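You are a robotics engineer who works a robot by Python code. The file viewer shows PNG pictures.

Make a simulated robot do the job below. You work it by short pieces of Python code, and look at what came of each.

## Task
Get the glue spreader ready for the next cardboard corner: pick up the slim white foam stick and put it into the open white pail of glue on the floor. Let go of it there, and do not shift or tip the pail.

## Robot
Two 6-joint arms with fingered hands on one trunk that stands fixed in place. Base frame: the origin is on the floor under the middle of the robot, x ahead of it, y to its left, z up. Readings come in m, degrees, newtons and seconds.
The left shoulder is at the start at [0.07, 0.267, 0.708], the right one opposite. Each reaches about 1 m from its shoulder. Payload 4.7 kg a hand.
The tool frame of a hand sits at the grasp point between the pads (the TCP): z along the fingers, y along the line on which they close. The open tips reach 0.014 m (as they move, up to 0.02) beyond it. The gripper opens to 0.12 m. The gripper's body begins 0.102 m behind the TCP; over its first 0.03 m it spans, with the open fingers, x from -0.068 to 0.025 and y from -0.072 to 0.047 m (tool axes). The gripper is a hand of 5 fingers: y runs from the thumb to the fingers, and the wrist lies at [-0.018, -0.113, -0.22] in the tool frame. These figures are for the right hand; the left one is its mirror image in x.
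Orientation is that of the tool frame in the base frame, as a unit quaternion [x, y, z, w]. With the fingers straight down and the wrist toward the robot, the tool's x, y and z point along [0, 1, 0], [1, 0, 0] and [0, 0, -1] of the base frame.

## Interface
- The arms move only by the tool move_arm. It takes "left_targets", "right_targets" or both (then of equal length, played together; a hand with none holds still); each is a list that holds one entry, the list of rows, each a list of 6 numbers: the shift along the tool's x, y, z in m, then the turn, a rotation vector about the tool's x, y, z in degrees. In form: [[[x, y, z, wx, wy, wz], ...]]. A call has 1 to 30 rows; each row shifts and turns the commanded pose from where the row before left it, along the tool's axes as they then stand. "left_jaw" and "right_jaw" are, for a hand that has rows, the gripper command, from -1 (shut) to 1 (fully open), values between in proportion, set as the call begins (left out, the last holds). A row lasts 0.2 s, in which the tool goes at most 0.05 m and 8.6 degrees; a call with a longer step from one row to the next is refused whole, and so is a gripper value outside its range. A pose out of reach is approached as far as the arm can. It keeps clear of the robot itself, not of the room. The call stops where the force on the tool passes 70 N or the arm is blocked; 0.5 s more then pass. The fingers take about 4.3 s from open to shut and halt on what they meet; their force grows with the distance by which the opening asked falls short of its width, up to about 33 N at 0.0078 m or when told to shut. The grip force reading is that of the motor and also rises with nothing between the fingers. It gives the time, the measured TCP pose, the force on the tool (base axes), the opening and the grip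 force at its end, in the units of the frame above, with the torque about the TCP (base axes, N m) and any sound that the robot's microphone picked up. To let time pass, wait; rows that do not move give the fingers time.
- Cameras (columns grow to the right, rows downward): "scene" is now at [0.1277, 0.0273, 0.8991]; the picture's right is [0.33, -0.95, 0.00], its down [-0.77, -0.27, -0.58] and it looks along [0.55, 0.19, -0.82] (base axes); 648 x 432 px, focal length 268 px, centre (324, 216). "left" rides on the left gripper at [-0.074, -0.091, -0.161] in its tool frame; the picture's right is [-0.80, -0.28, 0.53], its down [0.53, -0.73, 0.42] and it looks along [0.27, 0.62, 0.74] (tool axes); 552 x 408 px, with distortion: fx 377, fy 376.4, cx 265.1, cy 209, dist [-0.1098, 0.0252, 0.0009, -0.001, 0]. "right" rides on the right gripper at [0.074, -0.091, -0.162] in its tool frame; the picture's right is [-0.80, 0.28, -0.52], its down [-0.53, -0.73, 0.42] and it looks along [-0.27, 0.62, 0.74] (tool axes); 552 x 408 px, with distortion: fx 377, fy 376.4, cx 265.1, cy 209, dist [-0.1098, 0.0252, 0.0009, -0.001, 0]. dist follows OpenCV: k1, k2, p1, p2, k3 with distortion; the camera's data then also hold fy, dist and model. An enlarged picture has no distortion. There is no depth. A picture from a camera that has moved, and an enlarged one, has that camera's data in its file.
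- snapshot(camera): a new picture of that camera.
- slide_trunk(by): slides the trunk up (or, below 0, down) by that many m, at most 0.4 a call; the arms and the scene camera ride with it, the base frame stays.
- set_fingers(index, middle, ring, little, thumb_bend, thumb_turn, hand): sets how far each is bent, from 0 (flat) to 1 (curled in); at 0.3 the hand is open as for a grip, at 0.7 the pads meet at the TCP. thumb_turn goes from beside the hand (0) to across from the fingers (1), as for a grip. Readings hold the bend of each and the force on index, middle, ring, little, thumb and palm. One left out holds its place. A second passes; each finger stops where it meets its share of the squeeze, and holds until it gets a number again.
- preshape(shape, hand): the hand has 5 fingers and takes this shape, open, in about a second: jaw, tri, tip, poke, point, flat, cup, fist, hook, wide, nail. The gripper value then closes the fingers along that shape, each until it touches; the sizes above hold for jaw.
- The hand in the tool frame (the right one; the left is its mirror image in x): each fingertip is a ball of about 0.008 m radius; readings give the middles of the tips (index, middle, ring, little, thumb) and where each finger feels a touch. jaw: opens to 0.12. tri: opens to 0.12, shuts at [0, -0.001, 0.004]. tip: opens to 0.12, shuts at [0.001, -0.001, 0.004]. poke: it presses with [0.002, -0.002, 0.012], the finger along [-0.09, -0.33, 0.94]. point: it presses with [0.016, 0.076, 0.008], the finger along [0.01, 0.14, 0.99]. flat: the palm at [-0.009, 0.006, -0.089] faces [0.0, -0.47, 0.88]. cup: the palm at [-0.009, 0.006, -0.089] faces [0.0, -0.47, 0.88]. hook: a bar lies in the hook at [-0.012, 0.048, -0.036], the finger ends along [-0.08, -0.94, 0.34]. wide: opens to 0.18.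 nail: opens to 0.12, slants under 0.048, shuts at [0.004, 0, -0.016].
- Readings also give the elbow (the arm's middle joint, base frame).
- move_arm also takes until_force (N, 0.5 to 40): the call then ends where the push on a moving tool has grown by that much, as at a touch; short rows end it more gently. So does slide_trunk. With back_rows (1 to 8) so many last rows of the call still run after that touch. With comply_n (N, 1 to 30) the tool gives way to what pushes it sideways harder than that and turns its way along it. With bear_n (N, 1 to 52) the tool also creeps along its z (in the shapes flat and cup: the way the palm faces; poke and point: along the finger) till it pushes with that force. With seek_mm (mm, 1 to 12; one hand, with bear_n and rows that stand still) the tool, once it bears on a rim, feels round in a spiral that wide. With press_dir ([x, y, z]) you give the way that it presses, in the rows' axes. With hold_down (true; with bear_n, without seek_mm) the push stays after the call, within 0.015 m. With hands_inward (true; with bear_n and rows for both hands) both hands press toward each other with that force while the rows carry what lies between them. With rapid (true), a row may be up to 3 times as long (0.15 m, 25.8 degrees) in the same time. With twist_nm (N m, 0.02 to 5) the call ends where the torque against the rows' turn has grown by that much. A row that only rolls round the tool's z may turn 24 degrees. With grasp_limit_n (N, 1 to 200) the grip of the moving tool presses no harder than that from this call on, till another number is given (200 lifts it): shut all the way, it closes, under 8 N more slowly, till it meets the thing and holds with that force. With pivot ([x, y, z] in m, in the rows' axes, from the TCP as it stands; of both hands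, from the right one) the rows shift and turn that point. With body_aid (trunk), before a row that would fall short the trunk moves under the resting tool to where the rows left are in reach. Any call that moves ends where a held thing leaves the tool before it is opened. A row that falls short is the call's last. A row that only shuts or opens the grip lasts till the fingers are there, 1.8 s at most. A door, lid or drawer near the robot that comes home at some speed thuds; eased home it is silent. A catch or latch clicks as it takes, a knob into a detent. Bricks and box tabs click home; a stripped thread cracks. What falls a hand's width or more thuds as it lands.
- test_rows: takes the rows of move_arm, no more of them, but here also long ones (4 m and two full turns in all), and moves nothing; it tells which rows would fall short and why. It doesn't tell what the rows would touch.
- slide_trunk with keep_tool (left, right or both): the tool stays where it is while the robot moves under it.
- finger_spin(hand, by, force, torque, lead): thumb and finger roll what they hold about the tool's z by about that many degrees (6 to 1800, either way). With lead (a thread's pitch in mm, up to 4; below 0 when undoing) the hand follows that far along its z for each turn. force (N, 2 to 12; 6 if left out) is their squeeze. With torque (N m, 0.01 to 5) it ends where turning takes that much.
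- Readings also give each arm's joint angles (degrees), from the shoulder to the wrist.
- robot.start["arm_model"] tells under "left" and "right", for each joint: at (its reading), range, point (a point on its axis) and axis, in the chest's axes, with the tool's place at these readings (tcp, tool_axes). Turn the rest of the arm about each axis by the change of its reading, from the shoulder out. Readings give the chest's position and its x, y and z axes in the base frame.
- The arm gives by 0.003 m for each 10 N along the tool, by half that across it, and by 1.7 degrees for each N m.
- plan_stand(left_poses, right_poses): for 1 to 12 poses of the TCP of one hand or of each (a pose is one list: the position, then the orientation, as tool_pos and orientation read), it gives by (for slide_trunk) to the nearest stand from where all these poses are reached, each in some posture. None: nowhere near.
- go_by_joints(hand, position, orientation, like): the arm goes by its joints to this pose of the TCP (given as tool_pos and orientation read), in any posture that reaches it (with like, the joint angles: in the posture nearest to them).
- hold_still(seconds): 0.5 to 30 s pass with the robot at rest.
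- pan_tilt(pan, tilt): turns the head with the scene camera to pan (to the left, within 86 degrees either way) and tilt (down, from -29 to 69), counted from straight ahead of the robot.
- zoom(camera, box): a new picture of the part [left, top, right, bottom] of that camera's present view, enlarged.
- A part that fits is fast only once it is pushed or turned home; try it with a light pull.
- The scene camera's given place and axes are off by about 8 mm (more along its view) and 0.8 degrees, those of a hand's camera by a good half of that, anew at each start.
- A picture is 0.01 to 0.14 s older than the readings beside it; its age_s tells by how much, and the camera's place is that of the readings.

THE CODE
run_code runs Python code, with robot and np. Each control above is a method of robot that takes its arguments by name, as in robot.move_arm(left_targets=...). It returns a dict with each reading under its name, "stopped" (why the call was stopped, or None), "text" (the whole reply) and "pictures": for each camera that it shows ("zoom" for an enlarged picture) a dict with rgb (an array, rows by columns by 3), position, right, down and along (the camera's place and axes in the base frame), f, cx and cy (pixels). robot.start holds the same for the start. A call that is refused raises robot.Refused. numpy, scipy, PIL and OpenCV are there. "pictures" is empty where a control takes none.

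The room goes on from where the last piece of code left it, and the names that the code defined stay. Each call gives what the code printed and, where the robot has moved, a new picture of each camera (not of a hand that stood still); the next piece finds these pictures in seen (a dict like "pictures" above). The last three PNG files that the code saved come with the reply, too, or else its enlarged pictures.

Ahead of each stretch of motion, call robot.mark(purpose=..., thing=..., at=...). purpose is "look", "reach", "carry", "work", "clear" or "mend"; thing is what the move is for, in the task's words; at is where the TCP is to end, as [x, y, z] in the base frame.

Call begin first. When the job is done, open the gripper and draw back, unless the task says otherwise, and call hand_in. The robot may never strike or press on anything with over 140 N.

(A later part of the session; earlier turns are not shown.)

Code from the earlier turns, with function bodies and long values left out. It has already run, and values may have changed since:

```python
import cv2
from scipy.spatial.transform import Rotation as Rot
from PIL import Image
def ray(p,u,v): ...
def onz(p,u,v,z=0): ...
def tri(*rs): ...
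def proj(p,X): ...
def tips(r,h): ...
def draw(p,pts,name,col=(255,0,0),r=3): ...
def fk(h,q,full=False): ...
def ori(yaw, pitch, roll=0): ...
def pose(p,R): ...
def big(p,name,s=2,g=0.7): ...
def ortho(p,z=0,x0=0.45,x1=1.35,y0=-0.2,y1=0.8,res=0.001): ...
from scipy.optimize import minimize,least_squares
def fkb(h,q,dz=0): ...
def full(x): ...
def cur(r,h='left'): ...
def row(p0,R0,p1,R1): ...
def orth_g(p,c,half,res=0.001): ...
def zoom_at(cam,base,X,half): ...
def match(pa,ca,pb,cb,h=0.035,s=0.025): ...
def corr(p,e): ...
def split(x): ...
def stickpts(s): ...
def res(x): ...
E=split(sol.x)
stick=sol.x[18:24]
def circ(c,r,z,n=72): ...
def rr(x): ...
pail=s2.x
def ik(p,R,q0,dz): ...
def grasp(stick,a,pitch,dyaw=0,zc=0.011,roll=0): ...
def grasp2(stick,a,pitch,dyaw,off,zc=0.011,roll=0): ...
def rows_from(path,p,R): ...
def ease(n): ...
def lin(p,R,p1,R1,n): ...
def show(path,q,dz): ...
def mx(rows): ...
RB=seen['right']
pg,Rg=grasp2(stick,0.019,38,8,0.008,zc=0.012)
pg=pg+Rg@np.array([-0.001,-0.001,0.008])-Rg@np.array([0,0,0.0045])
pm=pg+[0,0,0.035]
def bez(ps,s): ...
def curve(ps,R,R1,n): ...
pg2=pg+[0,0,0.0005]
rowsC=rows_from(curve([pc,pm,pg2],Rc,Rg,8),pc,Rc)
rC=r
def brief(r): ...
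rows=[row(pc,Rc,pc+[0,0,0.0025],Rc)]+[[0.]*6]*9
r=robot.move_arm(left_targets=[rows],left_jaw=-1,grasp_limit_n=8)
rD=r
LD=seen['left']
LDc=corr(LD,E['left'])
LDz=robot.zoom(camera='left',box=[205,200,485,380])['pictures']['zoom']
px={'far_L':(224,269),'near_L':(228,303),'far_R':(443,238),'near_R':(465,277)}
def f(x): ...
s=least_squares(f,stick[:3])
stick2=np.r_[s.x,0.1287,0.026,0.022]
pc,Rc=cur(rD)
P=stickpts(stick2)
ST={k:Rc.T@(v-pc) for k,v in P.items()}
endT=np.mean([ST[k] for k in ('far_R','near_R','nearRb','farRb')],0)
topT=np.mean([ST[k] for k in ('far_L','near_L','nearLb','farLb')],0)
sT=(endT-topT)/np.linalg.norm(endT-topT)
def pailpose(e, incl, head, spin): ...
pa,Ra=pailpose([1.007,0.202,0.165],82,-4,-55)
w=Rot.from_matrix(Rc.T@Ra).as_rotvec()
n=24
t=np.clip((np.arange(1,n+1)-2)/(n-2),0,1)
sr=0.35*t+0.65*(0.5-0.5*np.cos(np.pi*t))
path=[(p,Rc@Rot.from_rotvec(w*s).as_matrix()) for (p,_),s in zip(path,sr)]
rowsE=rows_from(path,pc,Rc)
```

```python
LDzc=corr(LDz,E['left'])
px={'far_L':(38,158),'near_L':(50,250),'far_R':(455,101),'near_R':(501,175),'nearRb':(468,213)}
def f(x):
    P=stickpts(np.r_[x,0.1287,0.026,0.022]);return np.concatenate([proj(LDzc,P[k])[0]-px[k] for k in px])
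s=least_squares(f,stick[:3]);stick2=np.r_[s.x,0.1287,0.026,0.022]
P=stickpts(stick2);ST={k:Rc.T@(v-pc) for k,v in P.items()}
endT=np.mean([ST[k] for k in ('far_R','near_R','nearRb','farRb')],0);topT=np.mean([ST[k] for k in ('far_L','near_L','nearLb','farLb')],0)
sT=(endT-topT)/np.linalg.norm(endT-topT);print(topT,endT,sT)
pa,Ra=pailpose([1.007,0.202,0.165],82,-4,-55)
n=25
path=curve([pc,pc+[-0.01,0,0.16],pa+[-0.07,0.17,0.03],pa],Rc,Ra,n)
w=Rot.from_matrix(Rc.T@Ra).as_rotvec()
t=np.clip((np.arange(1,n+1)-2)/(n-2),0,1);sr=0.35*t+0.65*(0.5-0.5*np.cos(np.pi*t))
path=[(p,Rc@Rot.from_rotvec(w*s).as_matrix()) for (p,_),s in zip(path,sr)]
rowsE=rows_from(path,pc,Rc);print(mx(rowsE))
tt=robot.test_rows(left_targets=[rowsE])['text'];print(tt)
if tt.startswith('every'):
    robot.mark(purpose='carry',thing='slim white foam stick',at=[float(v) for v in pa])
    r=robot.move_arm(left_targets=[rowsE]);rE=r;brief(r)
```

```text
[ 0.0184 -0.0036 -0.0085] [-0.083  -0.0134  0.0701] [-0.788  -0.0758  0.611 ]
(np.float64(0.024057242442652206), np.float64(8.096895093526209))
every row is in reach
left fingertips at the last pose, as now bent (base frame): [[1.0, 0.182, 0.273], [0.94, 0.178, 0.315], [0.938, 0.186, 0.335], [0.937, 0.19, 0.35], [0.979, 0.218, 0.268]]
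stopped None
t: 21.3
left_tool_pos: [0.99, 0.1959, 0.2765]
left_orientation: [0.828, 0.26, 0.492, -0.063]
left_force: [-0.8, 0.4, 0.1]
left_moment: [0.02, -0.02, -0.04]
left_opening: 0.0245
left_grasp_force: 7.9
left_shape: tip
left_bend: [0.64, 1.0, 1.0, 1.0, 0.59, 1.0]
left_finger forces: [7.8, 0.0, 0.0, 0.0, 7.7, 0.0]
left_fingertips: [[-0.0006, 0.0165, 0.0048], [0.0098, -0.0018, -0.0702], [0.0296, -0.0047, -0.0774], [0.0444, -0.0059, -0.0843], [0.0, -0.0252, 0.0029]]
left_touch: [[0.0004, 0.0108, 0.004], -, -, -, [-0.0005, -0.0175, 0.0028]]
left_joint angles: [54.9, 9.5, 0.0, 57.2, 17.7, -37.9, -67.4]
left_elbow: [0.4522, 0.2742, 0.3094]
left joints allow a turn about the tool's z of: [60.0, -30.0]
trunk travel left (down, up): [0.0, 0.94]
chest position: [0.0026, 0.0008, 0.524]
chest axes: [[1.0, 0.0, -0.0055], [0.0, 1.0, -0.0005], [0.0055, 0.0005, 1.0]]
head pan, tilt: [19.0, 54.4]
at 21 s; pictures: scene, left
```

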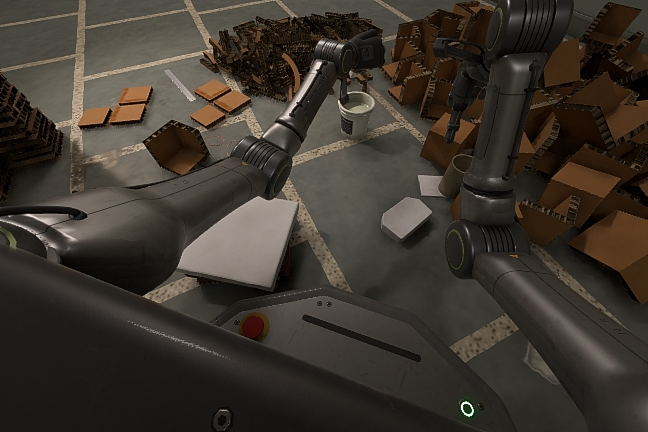

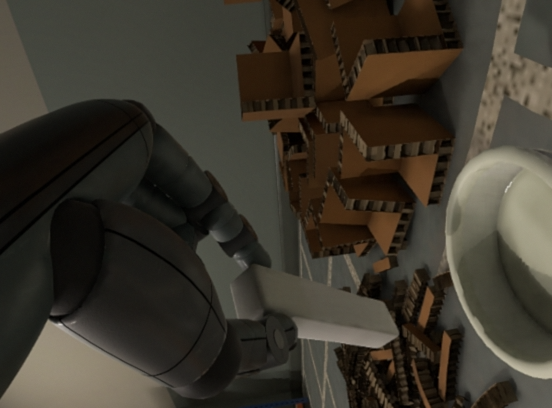

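```python
LE=seen['left'];SE=seen['scene']
LEz=robot.zoom(camera='left',box=[205,230,425,390])['pictures']['zoom']
SEz=robot.zoom(camera='scene',box=[300,25,420,145])['pictures']['zoom']
RE=robot.snapshot(camera='right')['pictures']['right']
pc,Rc=cur(rE)
X=np.array([pc+Rc@v for v in ST.values()])
draw(corr(LEz,E['left']),X,'a.png');draw(corr(SEz,E['scene']),X,'b.png');draw(corr(LE,E['left']),np.r_[circ(pail,pail[3],pail[2]),circ(pail,0.052,0.094)],'c.png',r=1)
```

```text
at 21 s; pictures: a.png, b.png, c.png
```

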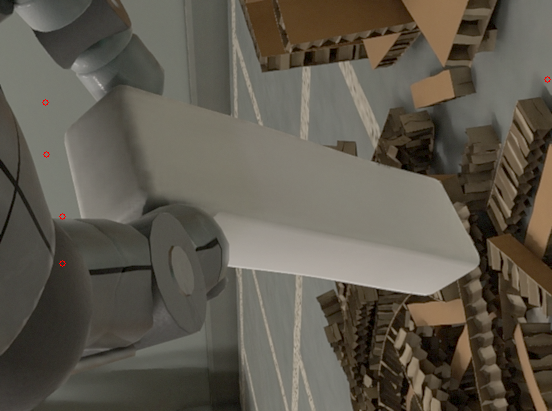

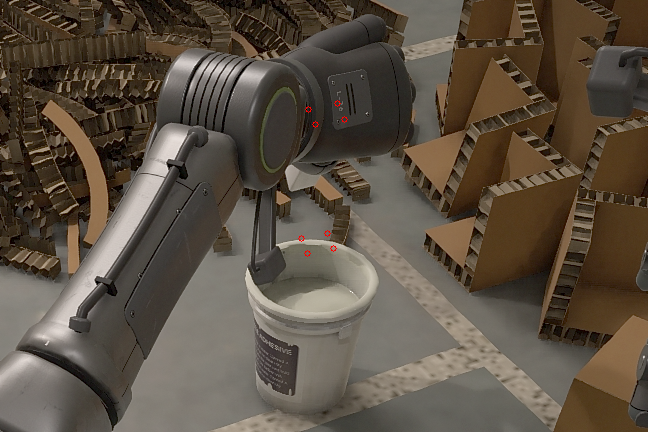

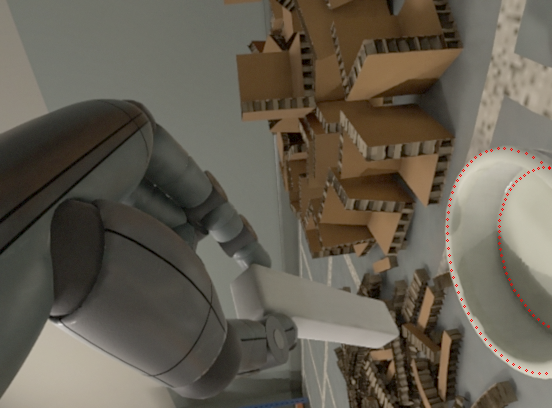

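```python
B0=stickpts([0,0,0,0.1287,0.026,0.022]);B0={k:v-[0,0,0.011] for k,v in B0.items()}
def fitstick(pic,px,r,x0):
    pc,Rc=cur(r);ft=np.array(r['left_fingertips'])
    def f(x):
        R=Rot.from_rotvec(x[3:]).as_matrix()
        e=[proj(pic,pc+Rc@(x[:3]+R@B0[k]))[0]-px[k] for k in px]
        mid=R.T@((ft[0]+ft[4])/2-x[:3])
        return np.r_[np.concatenate(e)/3,mid[1]/0.001,mid[2]/0.004]
    s=least_squares(f,x0);return s.x,s.fun
y0=np.array([0,1.,0]);y0-=sT*(y0@sT);y0/=np.linalg.norm(y0)
x0=np.r_[(endT+topT)/2,Rot.from_matrix(np.stack([sT,y0,np.cross(sT,y0)],1)).as_rotvec()]
xs,fun=fitstick(corr(LEz,E['left']),{'far_L':(122,82),'far_R':(441,179),'near_R':(481,264),'nearRb':(428,297),'farLb':(63,135)},rE,x0)
print(fun.round(1))
def setstick(xs):
    global ST,endT,topT,sT,RsT
    RsT=Rot.from_rotvec(xs[3:]).as_matrix();ST={k:xs[:3]+RsT@v for k,v in B0.items()}
    sT=RsT[:,0];endT=xs[:3]+sT*0.0644;topT=xs[:3]-sT*0.0644
sT_old=sT.copy();setstick(xs)
print(topT,endT,sT,'pivot deg',np.degrees(np.arccos(sT@sT_old)),'world dir',Rc@sT,'end',pc+Rc@endT)
print('tips in stick frame',(np.array(rE['left_fingertips'])[[0,4]]-xs[:3])@RsT)
X=np.array([pc+Rc@v for v in ST.values()])
draw(corr(LEz,E['left']),X,'a.png');draw(corr(SEz,E['scene']),X,'b.png')
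```

```text
[ 0.5 -0.4  0.4  0.5  1.2 -0.8 -1.4  0.2 -0.5  0.4 -0.   1.1]
[ 0.0069 -0.0037 -0.0057] [-0.0251 -0.0111  0.1188] [-0.2485 -0.057   0.9669] pivot deg 37.72455552612594 world dir [ 0.6342  0.3057 -0.7102] end [1.068  0.2389 0.1932]
tips in stick frame [[-0.0535  0.0208  0.0048]
 [-0.0531 -0.0209  0.0043]]
at 21 s; pictures: a.png, b.png
```

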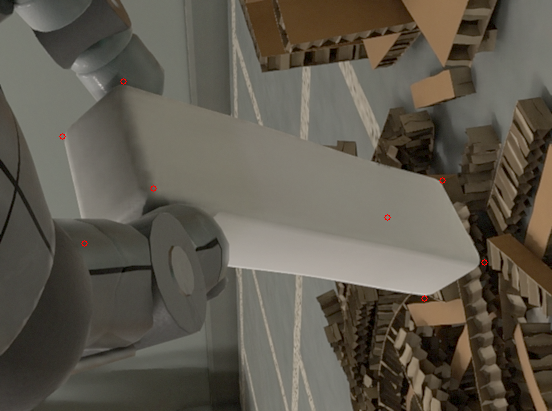

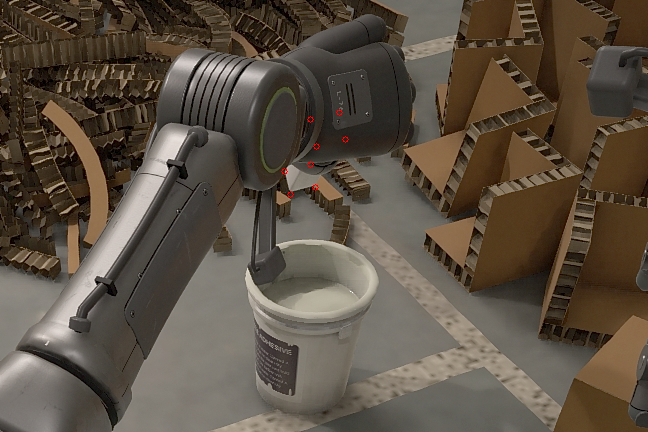

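```python
qE=np.array(rE['left_joint angles'])
for incl in (68,72,76):
  for head in (0,15):
    for spin in (-15,-30,-45,-60):
        p,R=pailpose([1.02,0.204,0.052],incl,head,spin);q,e=ik(p,R,[65,10,0,35,10,-45,-40],-0.184)
        print(incl,head,spin,p.round(3),q.round(0),round(e,4),'turn',np.degrees(Rot.from_matrix(Rc.T@R).magnitude()).round(0))
LE2=robot.snapshot(camera='left')['pictures']['left']
print(np.abs(cv2.GaussianBlur(LE2['rgb'],(0,0),1.5).astype(int)-cv2.GaussianBlur(LE['rgb'],(0,0),1.5))[250:370,230:410].max())
```

```text
68 0 -15 [0.977 0.198 0.166] [ 56.   6.   0.  44.  -9. -34.   1.] 0.0 turn 51.0
68 0 -30 [0.975 0.197 0.165] [ 55.   9.   0.  44.  14. -33. -29.] 0.0 turn 39.0
68 0 -45 [0.974 0.197 0.165] [ 56.  12.   0.  40.  37. -36. -59.] 0.0 turn 30.0
68 0 -60 [0.972 0.198 0.164] [ 61.  14.   0.  30.  56. -41. -87.] 0.0 turn 26.0
68 15 -15 [0.98  0.187 0.166] [ 62.   2.   0.  32. -37. -39.  32.] 0.0 turn 61.0
68 15 -30 [0.979 0.186 0.165] [ 58.   4.   0.  40. -18. -35.   5.] 0.0 turn 48.0
68 15 -45 [0.977 0.186 0.165] [ 57.   7.   0.  42.   4. -34. -25.] 0.0 turn 35.0
68 15 -60 [0.975 0.186 0.164] [ 58.   9.   0.  39.  26. -36. -54.] 0.0 turn 26.0
72 0 -15 [0.985 0.198 0.169] [ 60.   7.   0.  36.  -6. -35.  -0.] 0.0 turn 52.0
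72 0 -30 [0.983 0.197 0.168] [ 60.   9.   0.  37.  17. -34. -30.] 0.0 turn 41.0
72 0 -45 [0.982 0.197 0.168] [ 62.  12.   0.  31.  39. -36. -60.] 0.0 turn 32.0
72 0 -60 [0.98  0.198 0.167] [ 71.  14.   0.  10.  64. -39. -97.] 0.0028 turn 29.0
72 15 -15 [0.988 0.189 0.169] [ 69.   3.   0.  19. -33. -36.  33.] 0.0 turn 62.0
72 15 -30 [0.986 0.188 0.168] [ 63.   5.   0.  32. -14. -35.   3.] 0.0 turn 49.0
72 15 -45 [0.985 0.188 0.168] [ 61.   8.   0.  34.   9. -35. -27.] 0.0 turn 38.0
72 15 -60 [0.983 0.188 0.167] [ 63.  10.   0.  30.  31. -36. -56.] 0.0 turn 30.0
76 0 -15 [0.993 0.198 0.171] [ 68.   8.   0.  23.  -3. -33.  -2.] 0.0 turn 53.0
76 0 -30 [0.991 0.197 0.17 ] [ 67.  10.   0.  24.  21. -32. -33.] 0.0 turn 42.0
76 0 -45 [0.99  0.197 0.17 ] [ 72.  13.   0.  10.  49. -32. -71.] 0.0028 turn 35.0
76 0 -60 [0.988 0.198 0.17 ] [ 72.  15.   0.  10.  60. -42. -91.] 0.0184 turn 33.0
76 15 -15 [0.996 0.191 0.171] [ 74.   4.   0.  10. -29. -35.  31.] 0.0106 turn 64.0
76 15 -30 [0.994 0.19  0.17 ] [ 72.   6.   0.  13. -10. -29.   3.] 0.0 turn 51.0
76 15 -45 [0.993 0.19  0.17 ] [ 69.   9.   0.  19.  15. -31. -30.] 0.0 turn 40.0
76 15 -60 [0.991 0.19  0.17 ] [ 73.  11.   0.  10.  41. -32. -66.] 0.004 turn 33.0
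4
at 21 s; pictures: none, as the robot has not moved
```

```python
e0=pc+Rc@endT;e1=np.array([1.014,0.203,0.118])
p1,R1=pailpose(e1,70,5,-42)
pe=curve([e0,e1+[0,0,0.055],e1],Rc,R1,11)
path=[(e-R@endT,R) for e,R in pe]
def rimgap(p,R):
    g=np.array([[a,b,c] for a in np.linspace(-.0644,.0644,27) for b in (-.013,0,.013) for c in (-.011,0,.011)])
    X=p+(xs[:3]+g@RsT.T)@R.T;rr_=np.linalg.norm(X[:,:2]-pail[:2],axis=1)
    return np.hypot(rr_-0.0605,np.maximum(X[:,2]-0.129,0)).min()-0.007
print([round(rimgap(p,R),3) for p,R in path],'camera',p1+R1@[-0.074,-0.091,-0.161])
show(path,qE,-0.184)
rowsF=rows_from(path,pc,Rc);print(mx(rowsF))
tt=robot.test_rows(left_targets=[rowsF])['text'];print(tt)
if tt.startswith('every') and min(rimgap(p,R) for p,R in path)>0.015:
    robot.mark(purpose='carry',thing='slim white foam stick',at=[float(v) for v in p1])
    r=robot.move_arm(left_targets=[rowsF]);rF=r;brief(r)
```

```text
[np.float64(0.046), np.float64(0.044), np.float64(0.043), np.float64(0.044), np.float64(0.042), np.float64(0.038), np.float64(0.036), np.float64(0.032), np.float64(0.031), np.float64(0.03), np.float64(0.031)] camera [0.7905 0.1597 0.3057]
[0.987 0.194 0.277] [ 55.   9.   0.  57.  17. -39. -66.] 0.0 elbow [0.45 0.27 0.31]
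[0.982 0.191 0.276] [ 55.   9.   0.  58.  16. -41. -63.] 0.0 elbow [0.45 0.27 0.31]
[0.977 0.187 0.275] [ 55.   9.   0.  59.  15. -42. -59.] 0.0 elbow [0.45 0.27 0.31]
[0.973 0.185 0.273] [ 55.   9.   0.  60.  15. -44. -55.] 0.0 elbow [0.45 0.27 0.31]
[0.969 0.183 0.269] [ 55.   9.   0.  60.  14. -46. -51.] 0.0 elbow [0.45 0.27 0.31]
[0.967 0.182 0.263] [ 55.   9.   0.  59.  15. -47. -47.] 0.0 elbow [0.45 0.27 0.31]
[0.966 0.184 0.257] [ 56.   9.   0.  58.  15. -47. -43.] 0.0 elbow [0.46 0.27 0.31]
[0.967 0.186 0.249] [ 56.  10.   0.  56.  17. -47. -41.] 0.0 elbow [0.46 0.27 0.32]
[0.969 0.188 0.242] [ 57.  10.   0.  54.  18. -47. -39.] 0.0 elbow [0.46 0.27 0.32]
[0.971 0.191 0.236] [ 58.  11.   0.  52.  19. -46. -38.] 0.0 elbow [0.46 0.28 0.33]
[0.973 0.193 0.232] [ 58.  11.   0.  50.  20. -46. -37.] 0.0 elbow [0.47 0.28 0.33]
(np.float64(0.007789629173979567), np.float64(4.2124902669698185))
every row is in reach
left fingertips at the last pose, as now bent (base frame): [[0.986, 0.182, 0.23], [0.938, 0.187, 0.292], [0.941, 0.203, 0.307], [0.943, 0.213, 0.318], [0.954, 0.207, 0.219]]
stopped None
t: 23.9
left_tool_pos: [0.9701, 0.193, 0.2302]
left_orientation: [0.851, 0.443, 0.282, 0.034]
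left_force: [0.2, -0.6, 0.5]
left_moment: [0.02, 0.03, 0.01]
left_opening: 0.0245
left_grasp_force: 7.9
left_shape: tip
left_bend: [0.64, 1.0, 1.0, 1.0, 0.59, 1.0]
left_finger forces: [7.7, 0.0, 0.1, 0.0, 7.8, 0.0]
left_fingertips: [[-0.0006, 0.0165, 0.0048], [0.0098, -0.0018, -0.0702], [0.0296, -0.0047, -0.0774], [0.0444, -0.0059, -0.0843], [0.0, -0.0252, 0.0029]]
left_touch: [[-0.0006, 0.0109, 0.0035], -, -, -, [-0.0001, -0.0182, 0.0029]]
left_joint angles: [57.3, 10.9, 0.0, 51.8, 19.4, -46.0, -36.6]
left_elbow: [0.4616, 0.2776, 0.3267]
left joints allow a turn about the tool's z of: [40.0, -90.0]
trunk travel left (down, up): [0.0, 0.94]
chest position: [0.0026, 0.0008, 0.524]
chest axes: [[1.0, 0.0, -0.0055], [0.0, 1.0, -0.0006], [0.0055, 0.0006, 1.0]]
head pan, tilt: [19.0, 54.4]
at 24 s; pictures: scene, left
```

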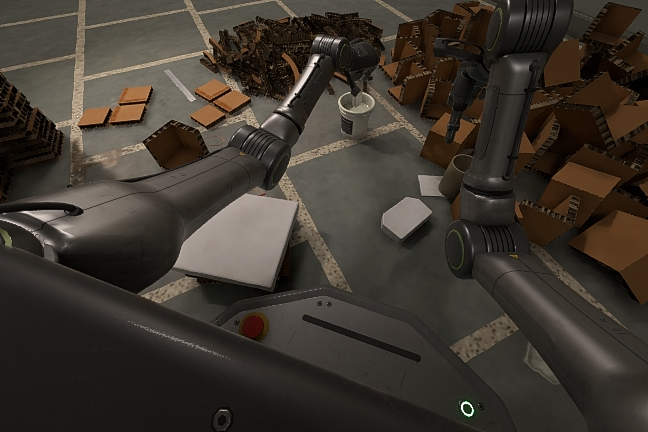

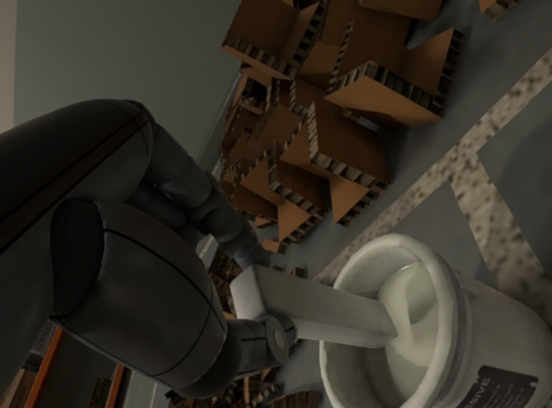

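```python
pc,Rc=cur(rF)
p2=np.array([0.980,0.194,0.168])
path=lin(pc,Rc,p2,Rc,10);rowsG=rows_from(path,pc,Rc)
print([round(float(rimgap(p,R)),3) for p,R in path],p2+Rc@endT)
tt=robot.test_rows(left_targets=[rowsG])['text'];print(tt)
if tt.startswith('every'):
    robot.mark(purpose='carry',thing='slim white foam stick',at=[float(v) for v in p2])
    r=robot.move_arm(left_targets=[rowsG],until_force=2);rG=r;brief(r);print(tips(r,'left'))
    pc,Rc=cur(r);print('end',pc+Rc@endT)
    SGz=robot.zoom(camera='scene',box=[310,65,400,145])['pictures']['zoom']
```

```text
[0.032, 0.031, 0.03, 0.028, 0.026, 0.025, 0.023, 0.022, 0.021, 0.021] [1.0211 0.2041 0.0537]
every row is in reach
left fingertips at the last pose, as now bent (base frame): [[0.996, 0.183, 0.168], [0.948, 0.188, 0.23], [0.951, 0.204, 0.245], [0.954, 0.214, 0.256], [0.964, 0.208, 0.157]]
stopped None
t: 27.0
left_tool_pos: [0.9813, 0.1934, 0.1686]
left_orientation: [0.851, 0.443, 0.282, 0.034]
left_force: [-0.2, 0.3, 0.3]
left_moment: [-0.01, -0.03, -0.01]
left_opening: 0.0245
left_grasp_force: 7.7
left_shape: tip
left_bend: [0.64, 1.0, 1.0, 1.0, 0.59, 1.0]
left_finger forces: [8.0, 0.1, 0.1, 0.0, 7.8, 0.0]
left_fingertips: [[-0.0005, 0.0169, 0.0048], [0.0098, -0.0018, -0.0702], [0.0296, -0.0047, -0.0774], [0.0444, -0.0059, -0.0843], [0.0, -0.0252, 0.0029]]
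left_touch: [[0.0, 0.0105, 0.0042], -, -, -, [-0.0001, -0.0182, 0.0025]]
left_joint angles: [58.3, 9.8, 0.0, 39.0, 22.9, -34.6, -41.9]
left_elbow: [0.4649, 0.2666, 0.3324]
left joints allow a turn about the tool's z of: [20.0, -70.0]
trunk travel left (down, up): [0.0, 0.94]
chest position: [0.0026, 0.0008, 0.524]
chest axes: [[1.0, 0.0, -0.0055], [0.0, 1.0, -0.0005], [0.0055, 0.0005, 1.0]]
head pan, tilt: [19.0, 54.4]
[[0.9959 0.1837 0.1695]
 [0.9486 0.1886 0.2313]
 [0.9517 0.2043 0.2454]
 [0.954  0.2151 0.2574]
 [0.9643 0.2092 0.1584]]
end [1.0224 0.2035 0.0543]
at 27 s; pictures: scene, left, 109_zoom.png
```

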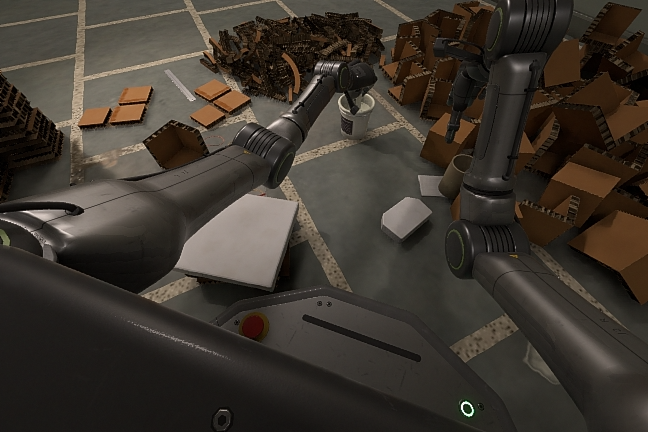

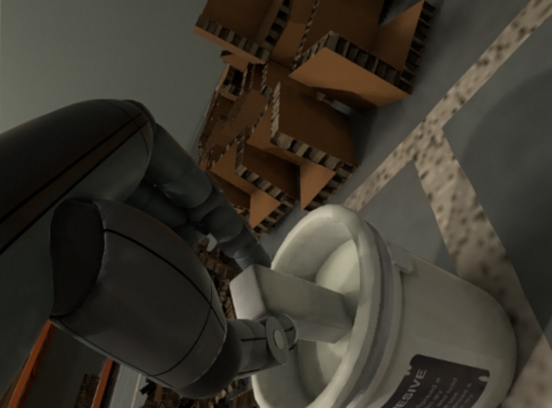

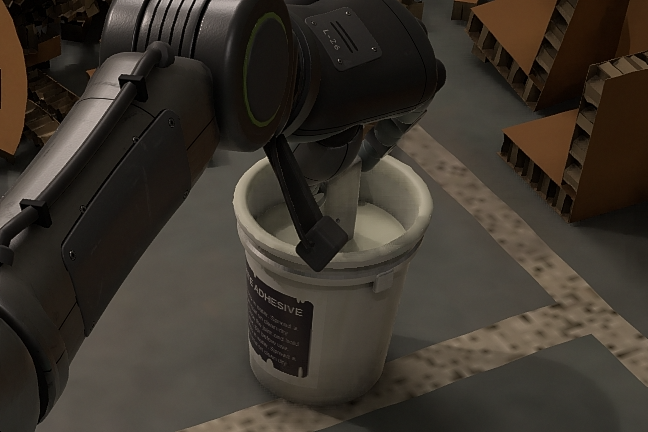

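```python
pc,Rc=cur(rG)
p3=np.array([0.990,0.194,0.154])
path=lin(pc,Rc,p3,Rc,4);rowsH=rows_from(path,pc,Rc)
show(path[-1:],np.array(rG['left_joint angles']),-0.184)
tt=robot.test_rows(left_targets=[rowsH])['text'];print(tt,rimgap(p3,Rc))
if tt.startswith('every'):
    robot.mark(purpose='carry',thing='slim white foam stick',at=[float(v) for v in p3])
    r=robot.move_arm(left_targets=[rowsH],until_force=2);rH=r;print(r['stopped'],r['left_tool_pos'],r['left_force'],r['left_finger forces'])
    if r['stopped'] is None:
        robot.mark(purpose='clear',thing='slim white foam stick',at=[float(v) for v in p3])
        r=robot.move_arm(left_targets=[[[0.]*6]*2],left_jaw=-0.25);rI=r;brief(r);print(tips(r,'left'))
    SIz=robot.zoom(camera='scene',box=[310,65,400,145])['pictures']['zoom']
```

```text
[0.99  0.194 0.154] [ 62.  10.   0.  29.  28. -29. -47.] 0.0 elbow [0.48 0.26 0.35]
every row is in reach
left fingertips at the last pose, as now bent (base frame): [[1.005, 0.184, 0.154], [0.957, 0.189, 0.215], [0.96, 0.204, 0.23], [0.962, 0.215, 0.241], [0.973, 0.209, 0.143]] 0.013339002513131672
None [0.9886, 0.1928, 0.1531] [-0.3, 0.4, 0.6] [7.6, 0.1, 0.1, 0.0, 7.5, 0.0]
stopped None
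t: 31.1
left_tool_pos: [0.9886, 0.1926, 0.1531]
left_orientation: [0.851, 0.443, 0.282, 0.034]
left_force: [-0.3, -1.0, 0.6]
left_mean force: [-0.15, -0.13, 0.33]
left_moment: [0.0, 0.05, 0.0]
left_opening: 0.0453
left_grasp_force: 0.2
left_shape: tip
left_bend: [0.54, 0.93, 0.95, 0.97, 0.54, 1.0]
left_finger forces: [0.0, 0.3, 0.0, 0.1, 0.0, 0.0]
left_fingertips: [[0.0002, 0.0309, 0.0056], [0.01, -0.0047, -0.0573], [0.0302, -0.0078, -0.0663], [0.0432, -0.0095, -0.0738], [-0.0005, -0.0329, 0.0033]]
left_joint angles: [61.1, 9.8, 0.0, 30.2, 26.8, -29.1, -46.3]
left_elbow: [0.4742, 0.2653, 0.3504]
left joints allow a turn about the tool's z of: [10.0, -20.0]
trunk travel left (down, up): [0.0, 0.94]
chest position: [0.0026, 0.0008, 0.524]
chest axes: [[1.0, 0.0, -0.0055], [0.0, 1.0, -0.0005], [0.0055, 0.0005, 1.0]]
head pan, tilt: [19.0, 54.4]
[[1.0142 0.1751 0.158 ]
 [0.9604 0.1922 0.2042]
 [0.9627 0.2079 0.2199]
 [0.9634 0.2176 0.2315]
 [0.9659 0.2128 0.14  ]]
at 31 s; pictures: scene, left, 114_zoom.png
```

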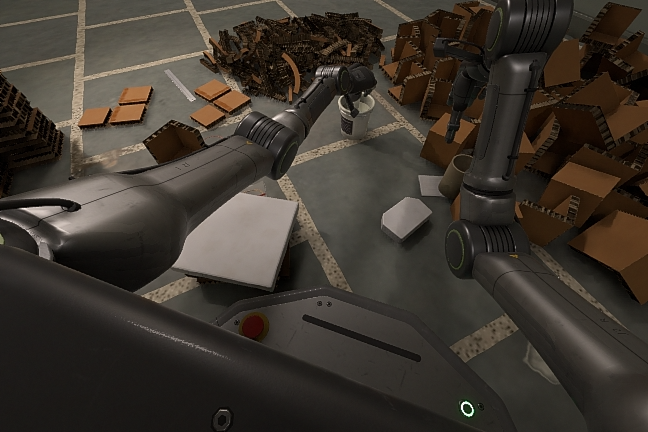

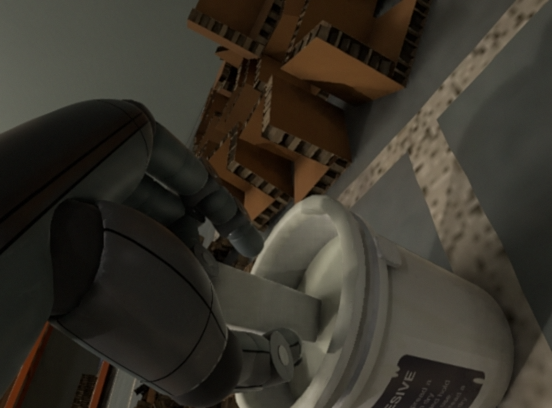

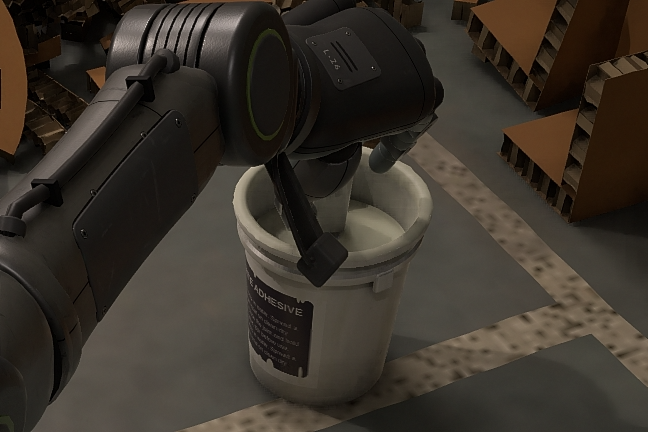

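```python
LI=seen['left']
LIz=robot.zoom(camera='left',box=[160,195,400,408])['pictures']['zoom']
SIz2=robot.zoom(camera='scene',box=[330,80,384,120])['pictures']['zoom']
RIz=robot.zoom(camera='right',box=[0,0,130,90])['pictures']['zoom']
big(LIz,'a.png',2,0.5);big(SIz2,'b.png',1.5,0.55);big(RIz,'c.png',1.5,0.7)
print(rG['left_force'],rH['left_force'])
```

```text
[-0.2, 0.3, 0.3] [-0.3, 0.4, 0.6]
at 31 s; pictures: a.png, b.png, c.png
```

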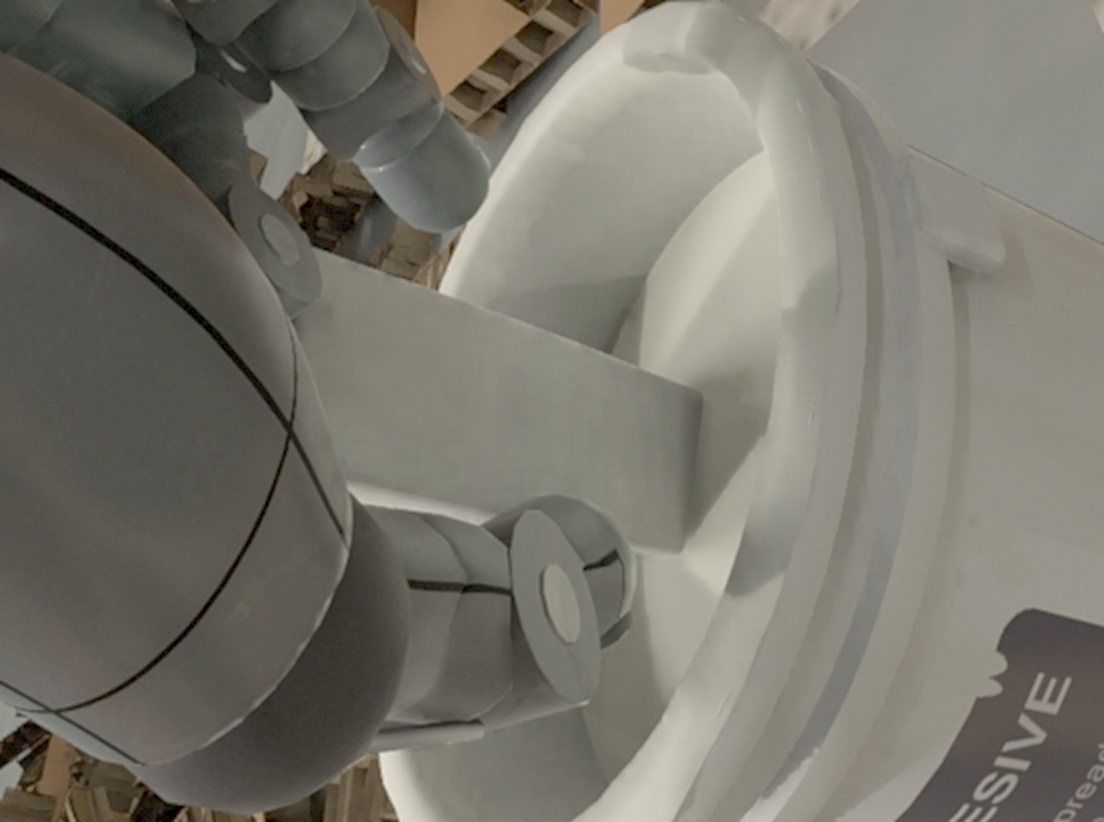

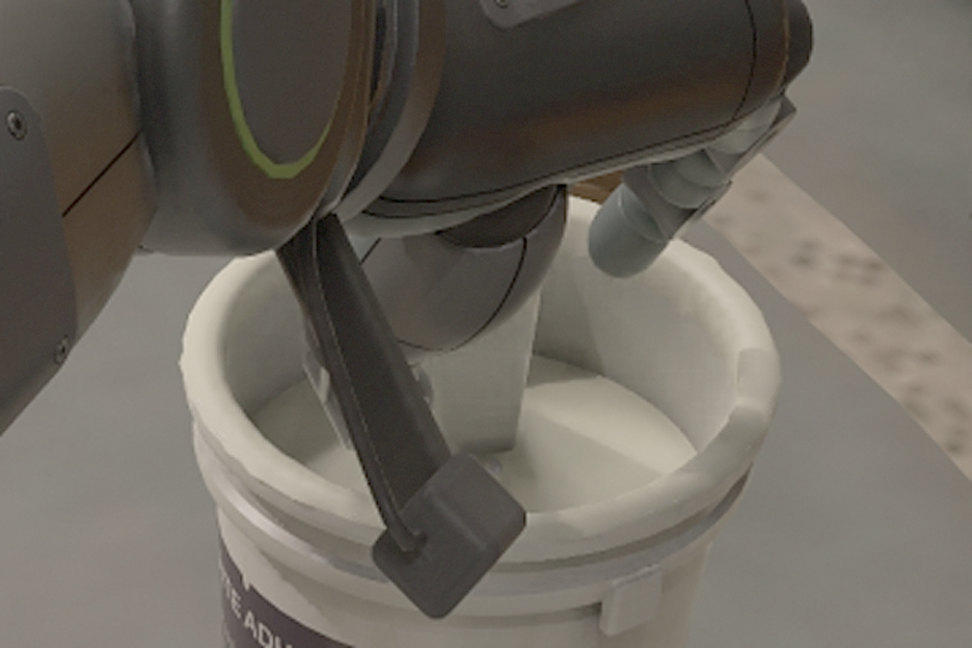

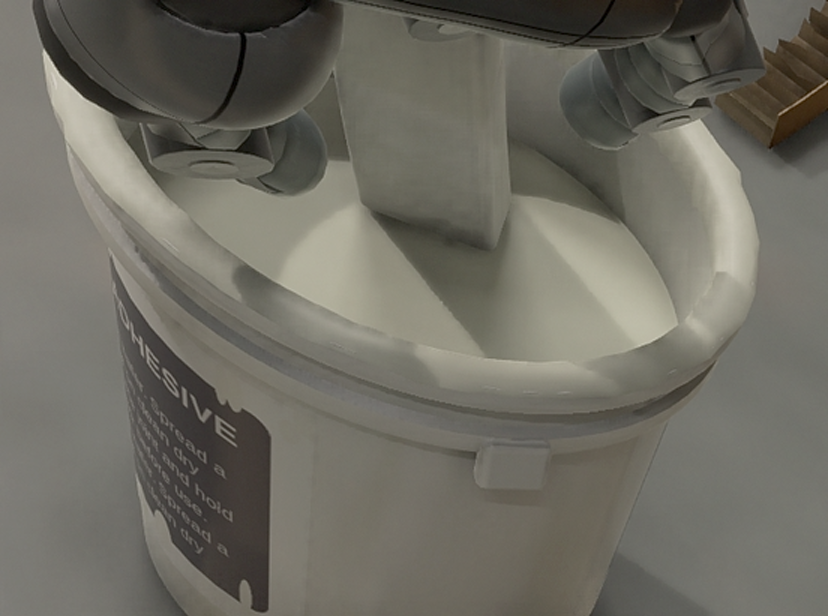

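```python
r=robot.hold_still(seconds=2);rJ=r;brief(r)
LJz=robot.zoom(camera='left',box=[160,195,400,408])['pictures']['zoom']
RJz=robot.zoom(camera='right',box=[0,0,130,90])['pictures']['zoom']
big(LJz,'a.png',2,0.5);big(RJz,'c.png',1.5,0.7)
a=corr(LIz,E['left']);b=corr(RIz,E['right'])
print(tri(ray(a,702/2,392/2),ray(b,493/1.5,250/1.5)),tri(ray(a,682/2,552/2),ray(b,365/1.5,208/1.5)))
```

```text
stopped None
t: 33.1
left_tool_pos: [0.9886, 0.1926, 0.153]
left_orientation: [0.851, 0.443, 0.282, 0.034]
left_force: [0.0, 0.0, 0.0]
left_mean force: [-0.01, 0.13, 0.33]
left_moment: [0.0, 0.01, 0.02]
left_opening: 0.0453
left_grasp_force: 0.2
left_shape: tip
left_bend: [0.54, 0.93, 0.95, 0.96, 0.54, 1.0]
left_finger forces: [0.0, 0.3, 0.0, 0.0, 0.0, 0.1]
left_fingertips: [[0.0002, 0.0309, 0.0056], [0.01, -0.0047, -0.0573], [0.0302, -0.0078, -0.0663], [0.0436, -0.0105, -0.0739], [-0.0005, -0.0329, 0.0033]]
left_joint angles: [61.1, 9.8, 0.0, 30.2, 26.8, -29.1, -46.3]
left_elbow: [0.4742, 0.2653, 0.3504]
trunk travel left (down, up): [0.0, 0.94]
chest position: [0.0026, 0.0008, 0.524]
chest axes: [[1.0, 0.0, -0.0055], [0.0, 1.0, -0.0005], [0.0055, 0.0005, 1.0]]
head pan, tilt: [19.0, 54.4]
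(array([1.0318, 0.1995, 0.092 ]), [np.float64(0.0007372683746343473), np.float64(0.0007372683746343334)]) (array([1.0211, 0.2243, 0.0906]), [np.float64(0.0018392930069775527), np.float64(0.001839293006977499)])
at 33 s; pictures: scene, a.png, c.png
```

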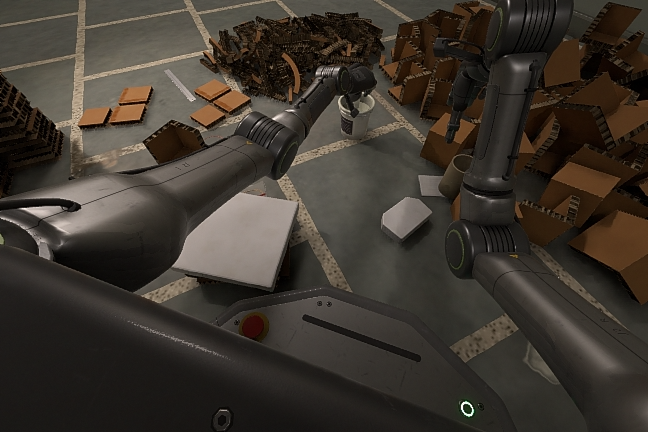

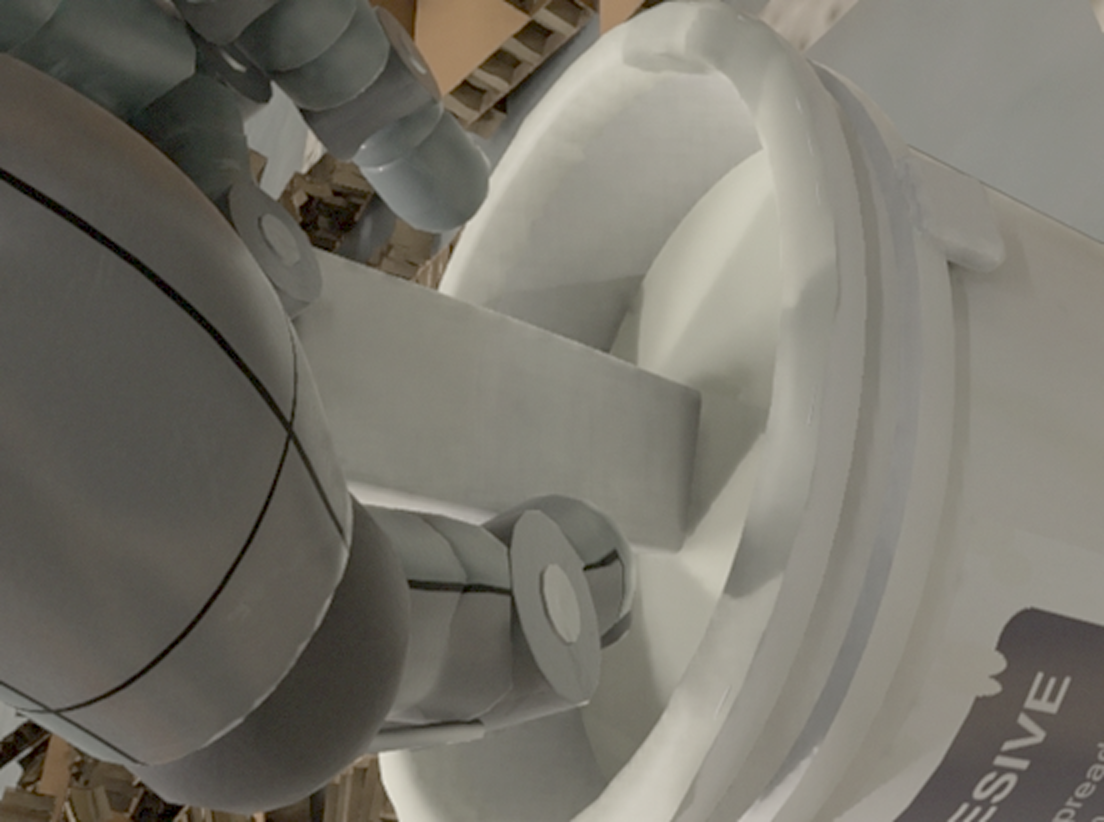

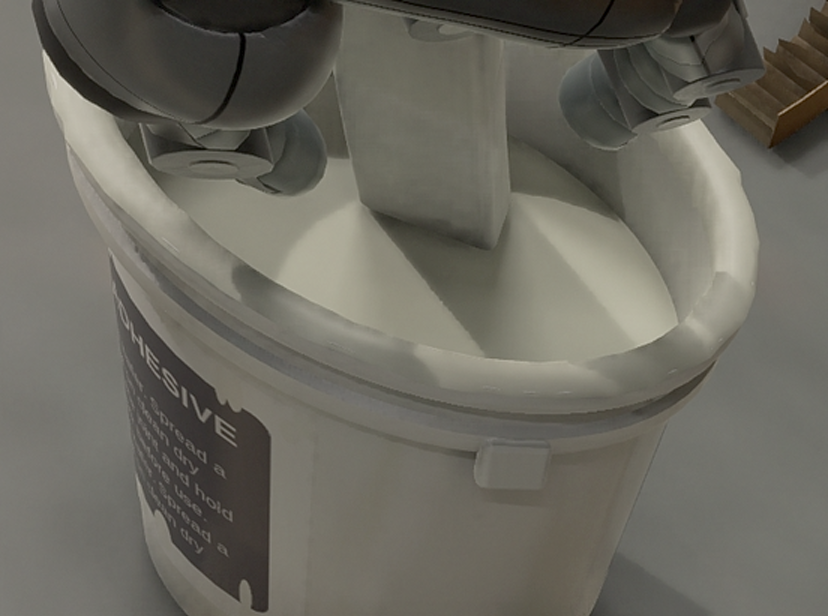

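```python
a=corr(LJz,E['left']);b=corr(RJz,E['right']);c=corr(SIz2,E['scene'])
edges=[(a,'far',[(315/2,248/2),(500/2,315/2),(700/2,391/2)]),(a,'near',[(350/2,483/2),(490/2,513/2),(680/2,551/2)]),
       (b,'near',[(335/1.5,70/1.5),(362/1.5,205/1.5)]),(b,'far',[(486/1.5,50/1.5),(493/1.5,248/1.5)]),(b,'farb',[(506/1.5,45/1.5),(511/1.5,195/1.5)])]
EK={'far':('far_L','far_R'),'near':('near_L','near_R'),'farb':('farLb','farRb')}
pc,Rc=cur(rJ);tp=tips(rJ,'left')
def f(x):
    R=Rot.from_rotvec(x[3:]).as_matrix();o=[]
    for p,k,l in edges:
        u,v=proj(p,np.array([x[:3]+R@B0[j] for j in EK[k]]));d=(v-u)/np.linalg.norm(v-u)
        o+=[(d[0]*(q[1]-u[1])-d[1]*(q[0]-u[0]))/3 for q in l]
    o.append(((tp[1]-x[:3])@R[:,0]+0.0644+0.012)/0.003)
    return o
s=least_squares(f,np.r_[1.0,0.2,0.14,Rot.from_matrix(Rc@RsT).as_rotvec()]);Rw=Rot.from_rotvec(s.x[3:]).as_matrix();cw=s.x[:3]
print(np.round(s.fun,1),cw,Rw[:,0],np.degrees(np.arcsin(-Rw[2,0])),np.degrees(np.arctan2(Rw[1,0],Rw[0,0])))
for k,v in B0.items():
    X=cw+Rw@v;print(k,X,np.linalg.norm(X[:2]-pail[:2]).round(3))
print((tp-cw)@Rw);print(Rw)
draw(a,np.array([cw+Rw@v for v in B0.values()]),'a.png')
```

```text
[-1.3 -1.4 -0.9  2.5  2.   0.9  1.4  0.3 -2.3 -1.3 -0.2 -0.1 -0. ] [1.0152 0.2118 0.1465] [ 0.4017  0.0981 -0.9105] 65.57552036370477 13.720987724608143
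far_L [0.9847 0.1895 0.2013] 0.026
near_L [0.9755 0.2138 0.1998] 0.034
far_R [1.0364 0.2022 0.0841] 0.029
near_R [1.0272 0.2264 0.0826] 0.032
nearLb [0.994  0.2214 0.2088] 0.023
farLb [1.0033 0.1971 0.2103] 0.006
nearRb [1.0457 0.234  0.0917] 0.05
farRb [1.055  0.2098 0.0931] 0.049
[[-0.0144  0.0345  0.0088]
 [-0.0764  0.0021  0.0294]
 [-0.0882 -0.011   0.0157]
 [-0.0977 -0.0201  0.0071]
 [-0.0137 -0.0188  0.044 ]]
[[ 0.4017  0.3549 -0.8442]
 [ 0.0981 -0.9332 -0.3457]
 [-0.9105  0.0561 -0.4097]]
at 33 s; pictures: a.png
```

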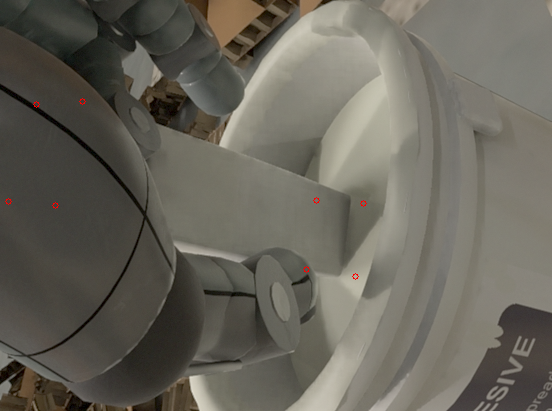

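```python
left=np.array([-0.355,0.933,0]);back=np.array([-0.95,-0.31,0]);up=np.array([0,0,1.])
p4=pc+0.010*left+0.05*back+0.05*up
path=curve([pc,pc+0.010*left+0.028*up,p4],Rc,Rc,10);rowsK=rows_from(path,pc,Rc)
th=np.array([p+R@np.array(rJ['left_fingertips'][4]) for p,R in path])
print(np.hypot(np.linalg.norm(th[:,:2]-pail[:2],axis=1)-0.0605,th[:,2]-0.128).round(3))
robot.mark(purpose='clear',thing='slim white foam stick',at=[float(v) for v in p4])
r=robot.move_arm(left_targets=[rowsK]);rK=r;brief(r)
SKz=robot.zoom(camera='scene',box=[310,65,400,145])['pictures']['zoom']
RKz=robot.zoom(camera='right',box=[0,0,130,90])['pictures']['zoom']
```

```text
[0.023 0.025 0.028 0.033 0.039 0.045 0.052 0.06  0.066 0.07 ]
stopped None
t: 35.7
left_tool_pos: [0.9368, 0.1863, 0.2036]
left_orientation: [0.851, 0.443, 0.282, 0.034]
left_force: [0.8, -0.2, 0.4]
left_moment: [-0.02, 0.02, 0.02]
left_opening: 0.0454
left_grasp_force: 0.0
left_shape: tip
left_bend: [0.54, 0.93, 0.95, 0.96, 0.54, 1.0]
left_finger forces: [0.1, 0.0, 0.0, 0.0, 0.1, 0.0]
left_fingertips: [[0.0002, 0.0309, 0.0056], [0.01, -0.0047, -0.0573], [0.0302, -0.0078, -0.0663], [0.0436, -0.0105, -0.0739], [-0.0005, -0.0329, 0.0033]]
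left_joint angles: [50.8, 9.2, 0.0, 61.4, 16.4, -48.9, -34.8]
left_elbow: [0.4345, 0.2808, 0.2823]
left joints allow a turn about the tool's z of: [50.0, -110.0]
trunk travel left (down, up): [0.0, 0.94]
chest position: [0.0025, 0.0008, 0.524]
chest axes: [[1.0, 0.0, -0.0053], [0.0, 1.0, -0.0006], [0.0053, 0.0006, 1.0]]
head pan, tilt: [19.0, 54.4]
at 36 s; pictures: scene, left, 124_zoom.png, 125_zoom.png
```

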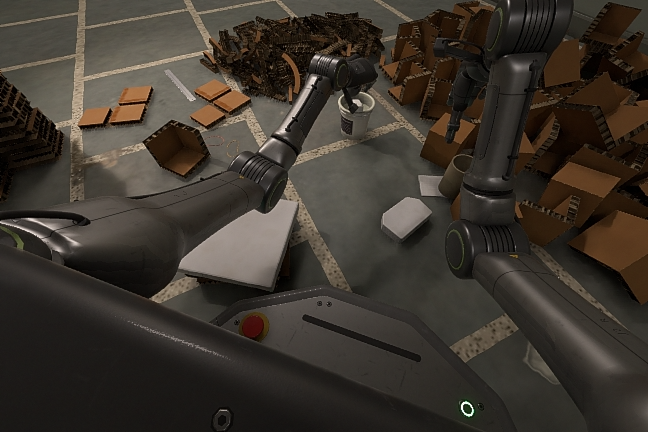

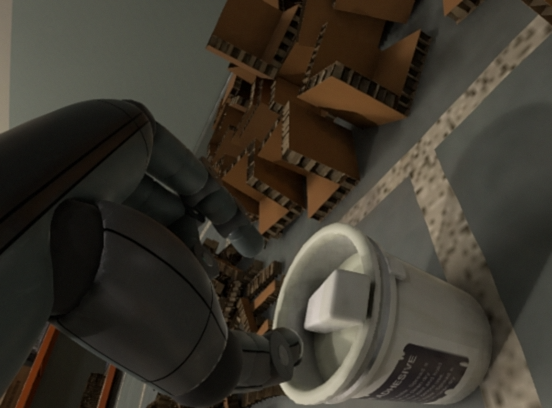

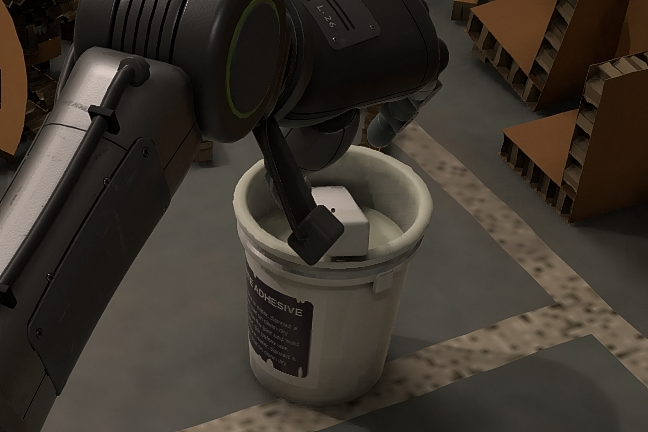

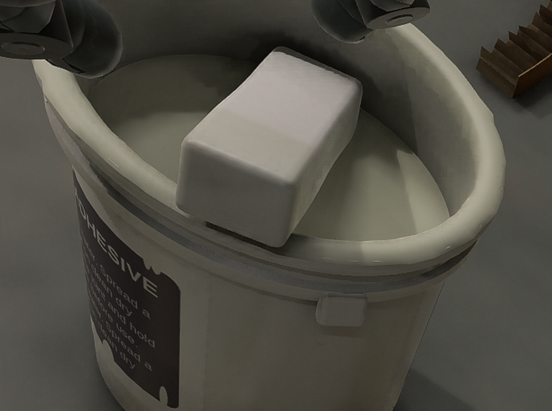

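```python
pc,Rc=cur(rK)
p5=pc+np.array([-0.13,0.07,0.11])
path=curve([pc,pc+[-0.04,0.01,0.07],p5],Rc,Rc,12);rowsL=rows_from(path,pc,Rc)
show(path[3::4],np.array(rK['left_joint angles']),-0.184)
q5,_=ik(p5,Rc,np.array(rK['left_joint angles']),-0.184);el=fkb('left',q5,-0.184)[2][3]
tt=robot.test_rows(left_targets=[rowsL])['text'];print(tt)
if tt.startswith('every') and el[2]>0.2:
    robot.mark(purpose='clear',thing='slim white foam stick',at=[float(v) for v in p5])
    r=robot.move_arm(left_targets=[rowsL],left_jaw=1);rL=r;brief(r)
    SLz=robot.zoom(camera='scene',box=[325,82,390,145])['pictures']['zoom']
    RLz=robot.zoom(camera='right',box=[0,0,130,90])['pictures']['zoom']
    RL=robot.snapshot(camera='right')['pictures']['right']
    both=np.concatenate([RB['rgb'][:130,:140],RL['rgb'][:130,:140]],1)
    Image.fromarray(cv2.resize(both,None,fx=3,fy=3,interpolation=cv2.INTER_CUBIC)).save('a.png');big(SLz,'b.png',1.3);big(RLz,'c.png',1)
    g=lambda p:cv2.cvtColor(p['rgb'],cv2.COLOR_RGB2GRAY)[55:120,5:110].astype(np.float32)
    print('pail shift px',cv2.phaseCorrelate(g(RB),g(RL)))
```

```text
[0.911 0.196 0.24 ] [ 49.  10.   0.  72.  16. -58. -33.] 0.0 elbow [0.43 0.29 0.27]
[0.853 0.227 0.289] [ 45.  14.   0.  89.  19. -71. -29.] 0.0 elbow [0.41 0.33 0.25]
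[0.807 0.256 0.314] [ 42.  19.   0. 100.  22. -78. -26.] 0.0 elbow [0.39 0.37 0.25]
every row is in reach
left fingertips at the last pose, as now bent (base frame): [[0.834, 0.239, 0.318], [0.781, 0.256, 0.363], [0.782, 0.272, 0.379], [0.783, 0.283, 0.391], [0.786, 0.277, 0.3]]
stopped None
t: 39.3
left_tool_pos: [0.808, 0.2567, 0.3127]
left_orientation: [0.851, 0.443, 0.281, 0.035]
left_force: [0.6, -0.6, 0.3]
left_moment: [0.0, -0.01, -0.01]
left_opening: 0.1137
left_grasp_force: 0.0
left_shape: tip
left_bend: [0.31, 0.93, 0.95, 0.96, 0.32, 0.97]
left_finger forces: [0.0, 0.0, 0.1, 0.1, 0.1, 0.1]
left_fingertips: [[-0.0001, 0.0667, 0.004], [0.01, -0.0047, -0.0573], [0.0302, -0.0078, -0.0663], [0.0436, -0.0105, -0.0739], [-0.0003, -0.0694, 0.0021]]
left_joint angles: [41.4, 19.2, 0.0, 100.6, 22.5, -77.7, -26.1]
left_elbow: [0.3927, 0.3679, 0.2491]
left joints allow a turn about the tool's z of: [90.0, -140.0]
trunk travel left (down, up): [0.0, 0.94]
chest position: [0.0023, 0.001, 0.524]
chest axes: [[1.0, 0.0, -0.0049], [0.0, 1.0, -0.0009], [0.0049, 0.0009, 1.0]]
head pan, tilt: [19.0, 54.4]
pail shift px ((0.20902960419175542, -0.452659500978676), 0.9984645787089941)
at 41 s; pictures: scene, left, a.png, b.png, c.png
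```

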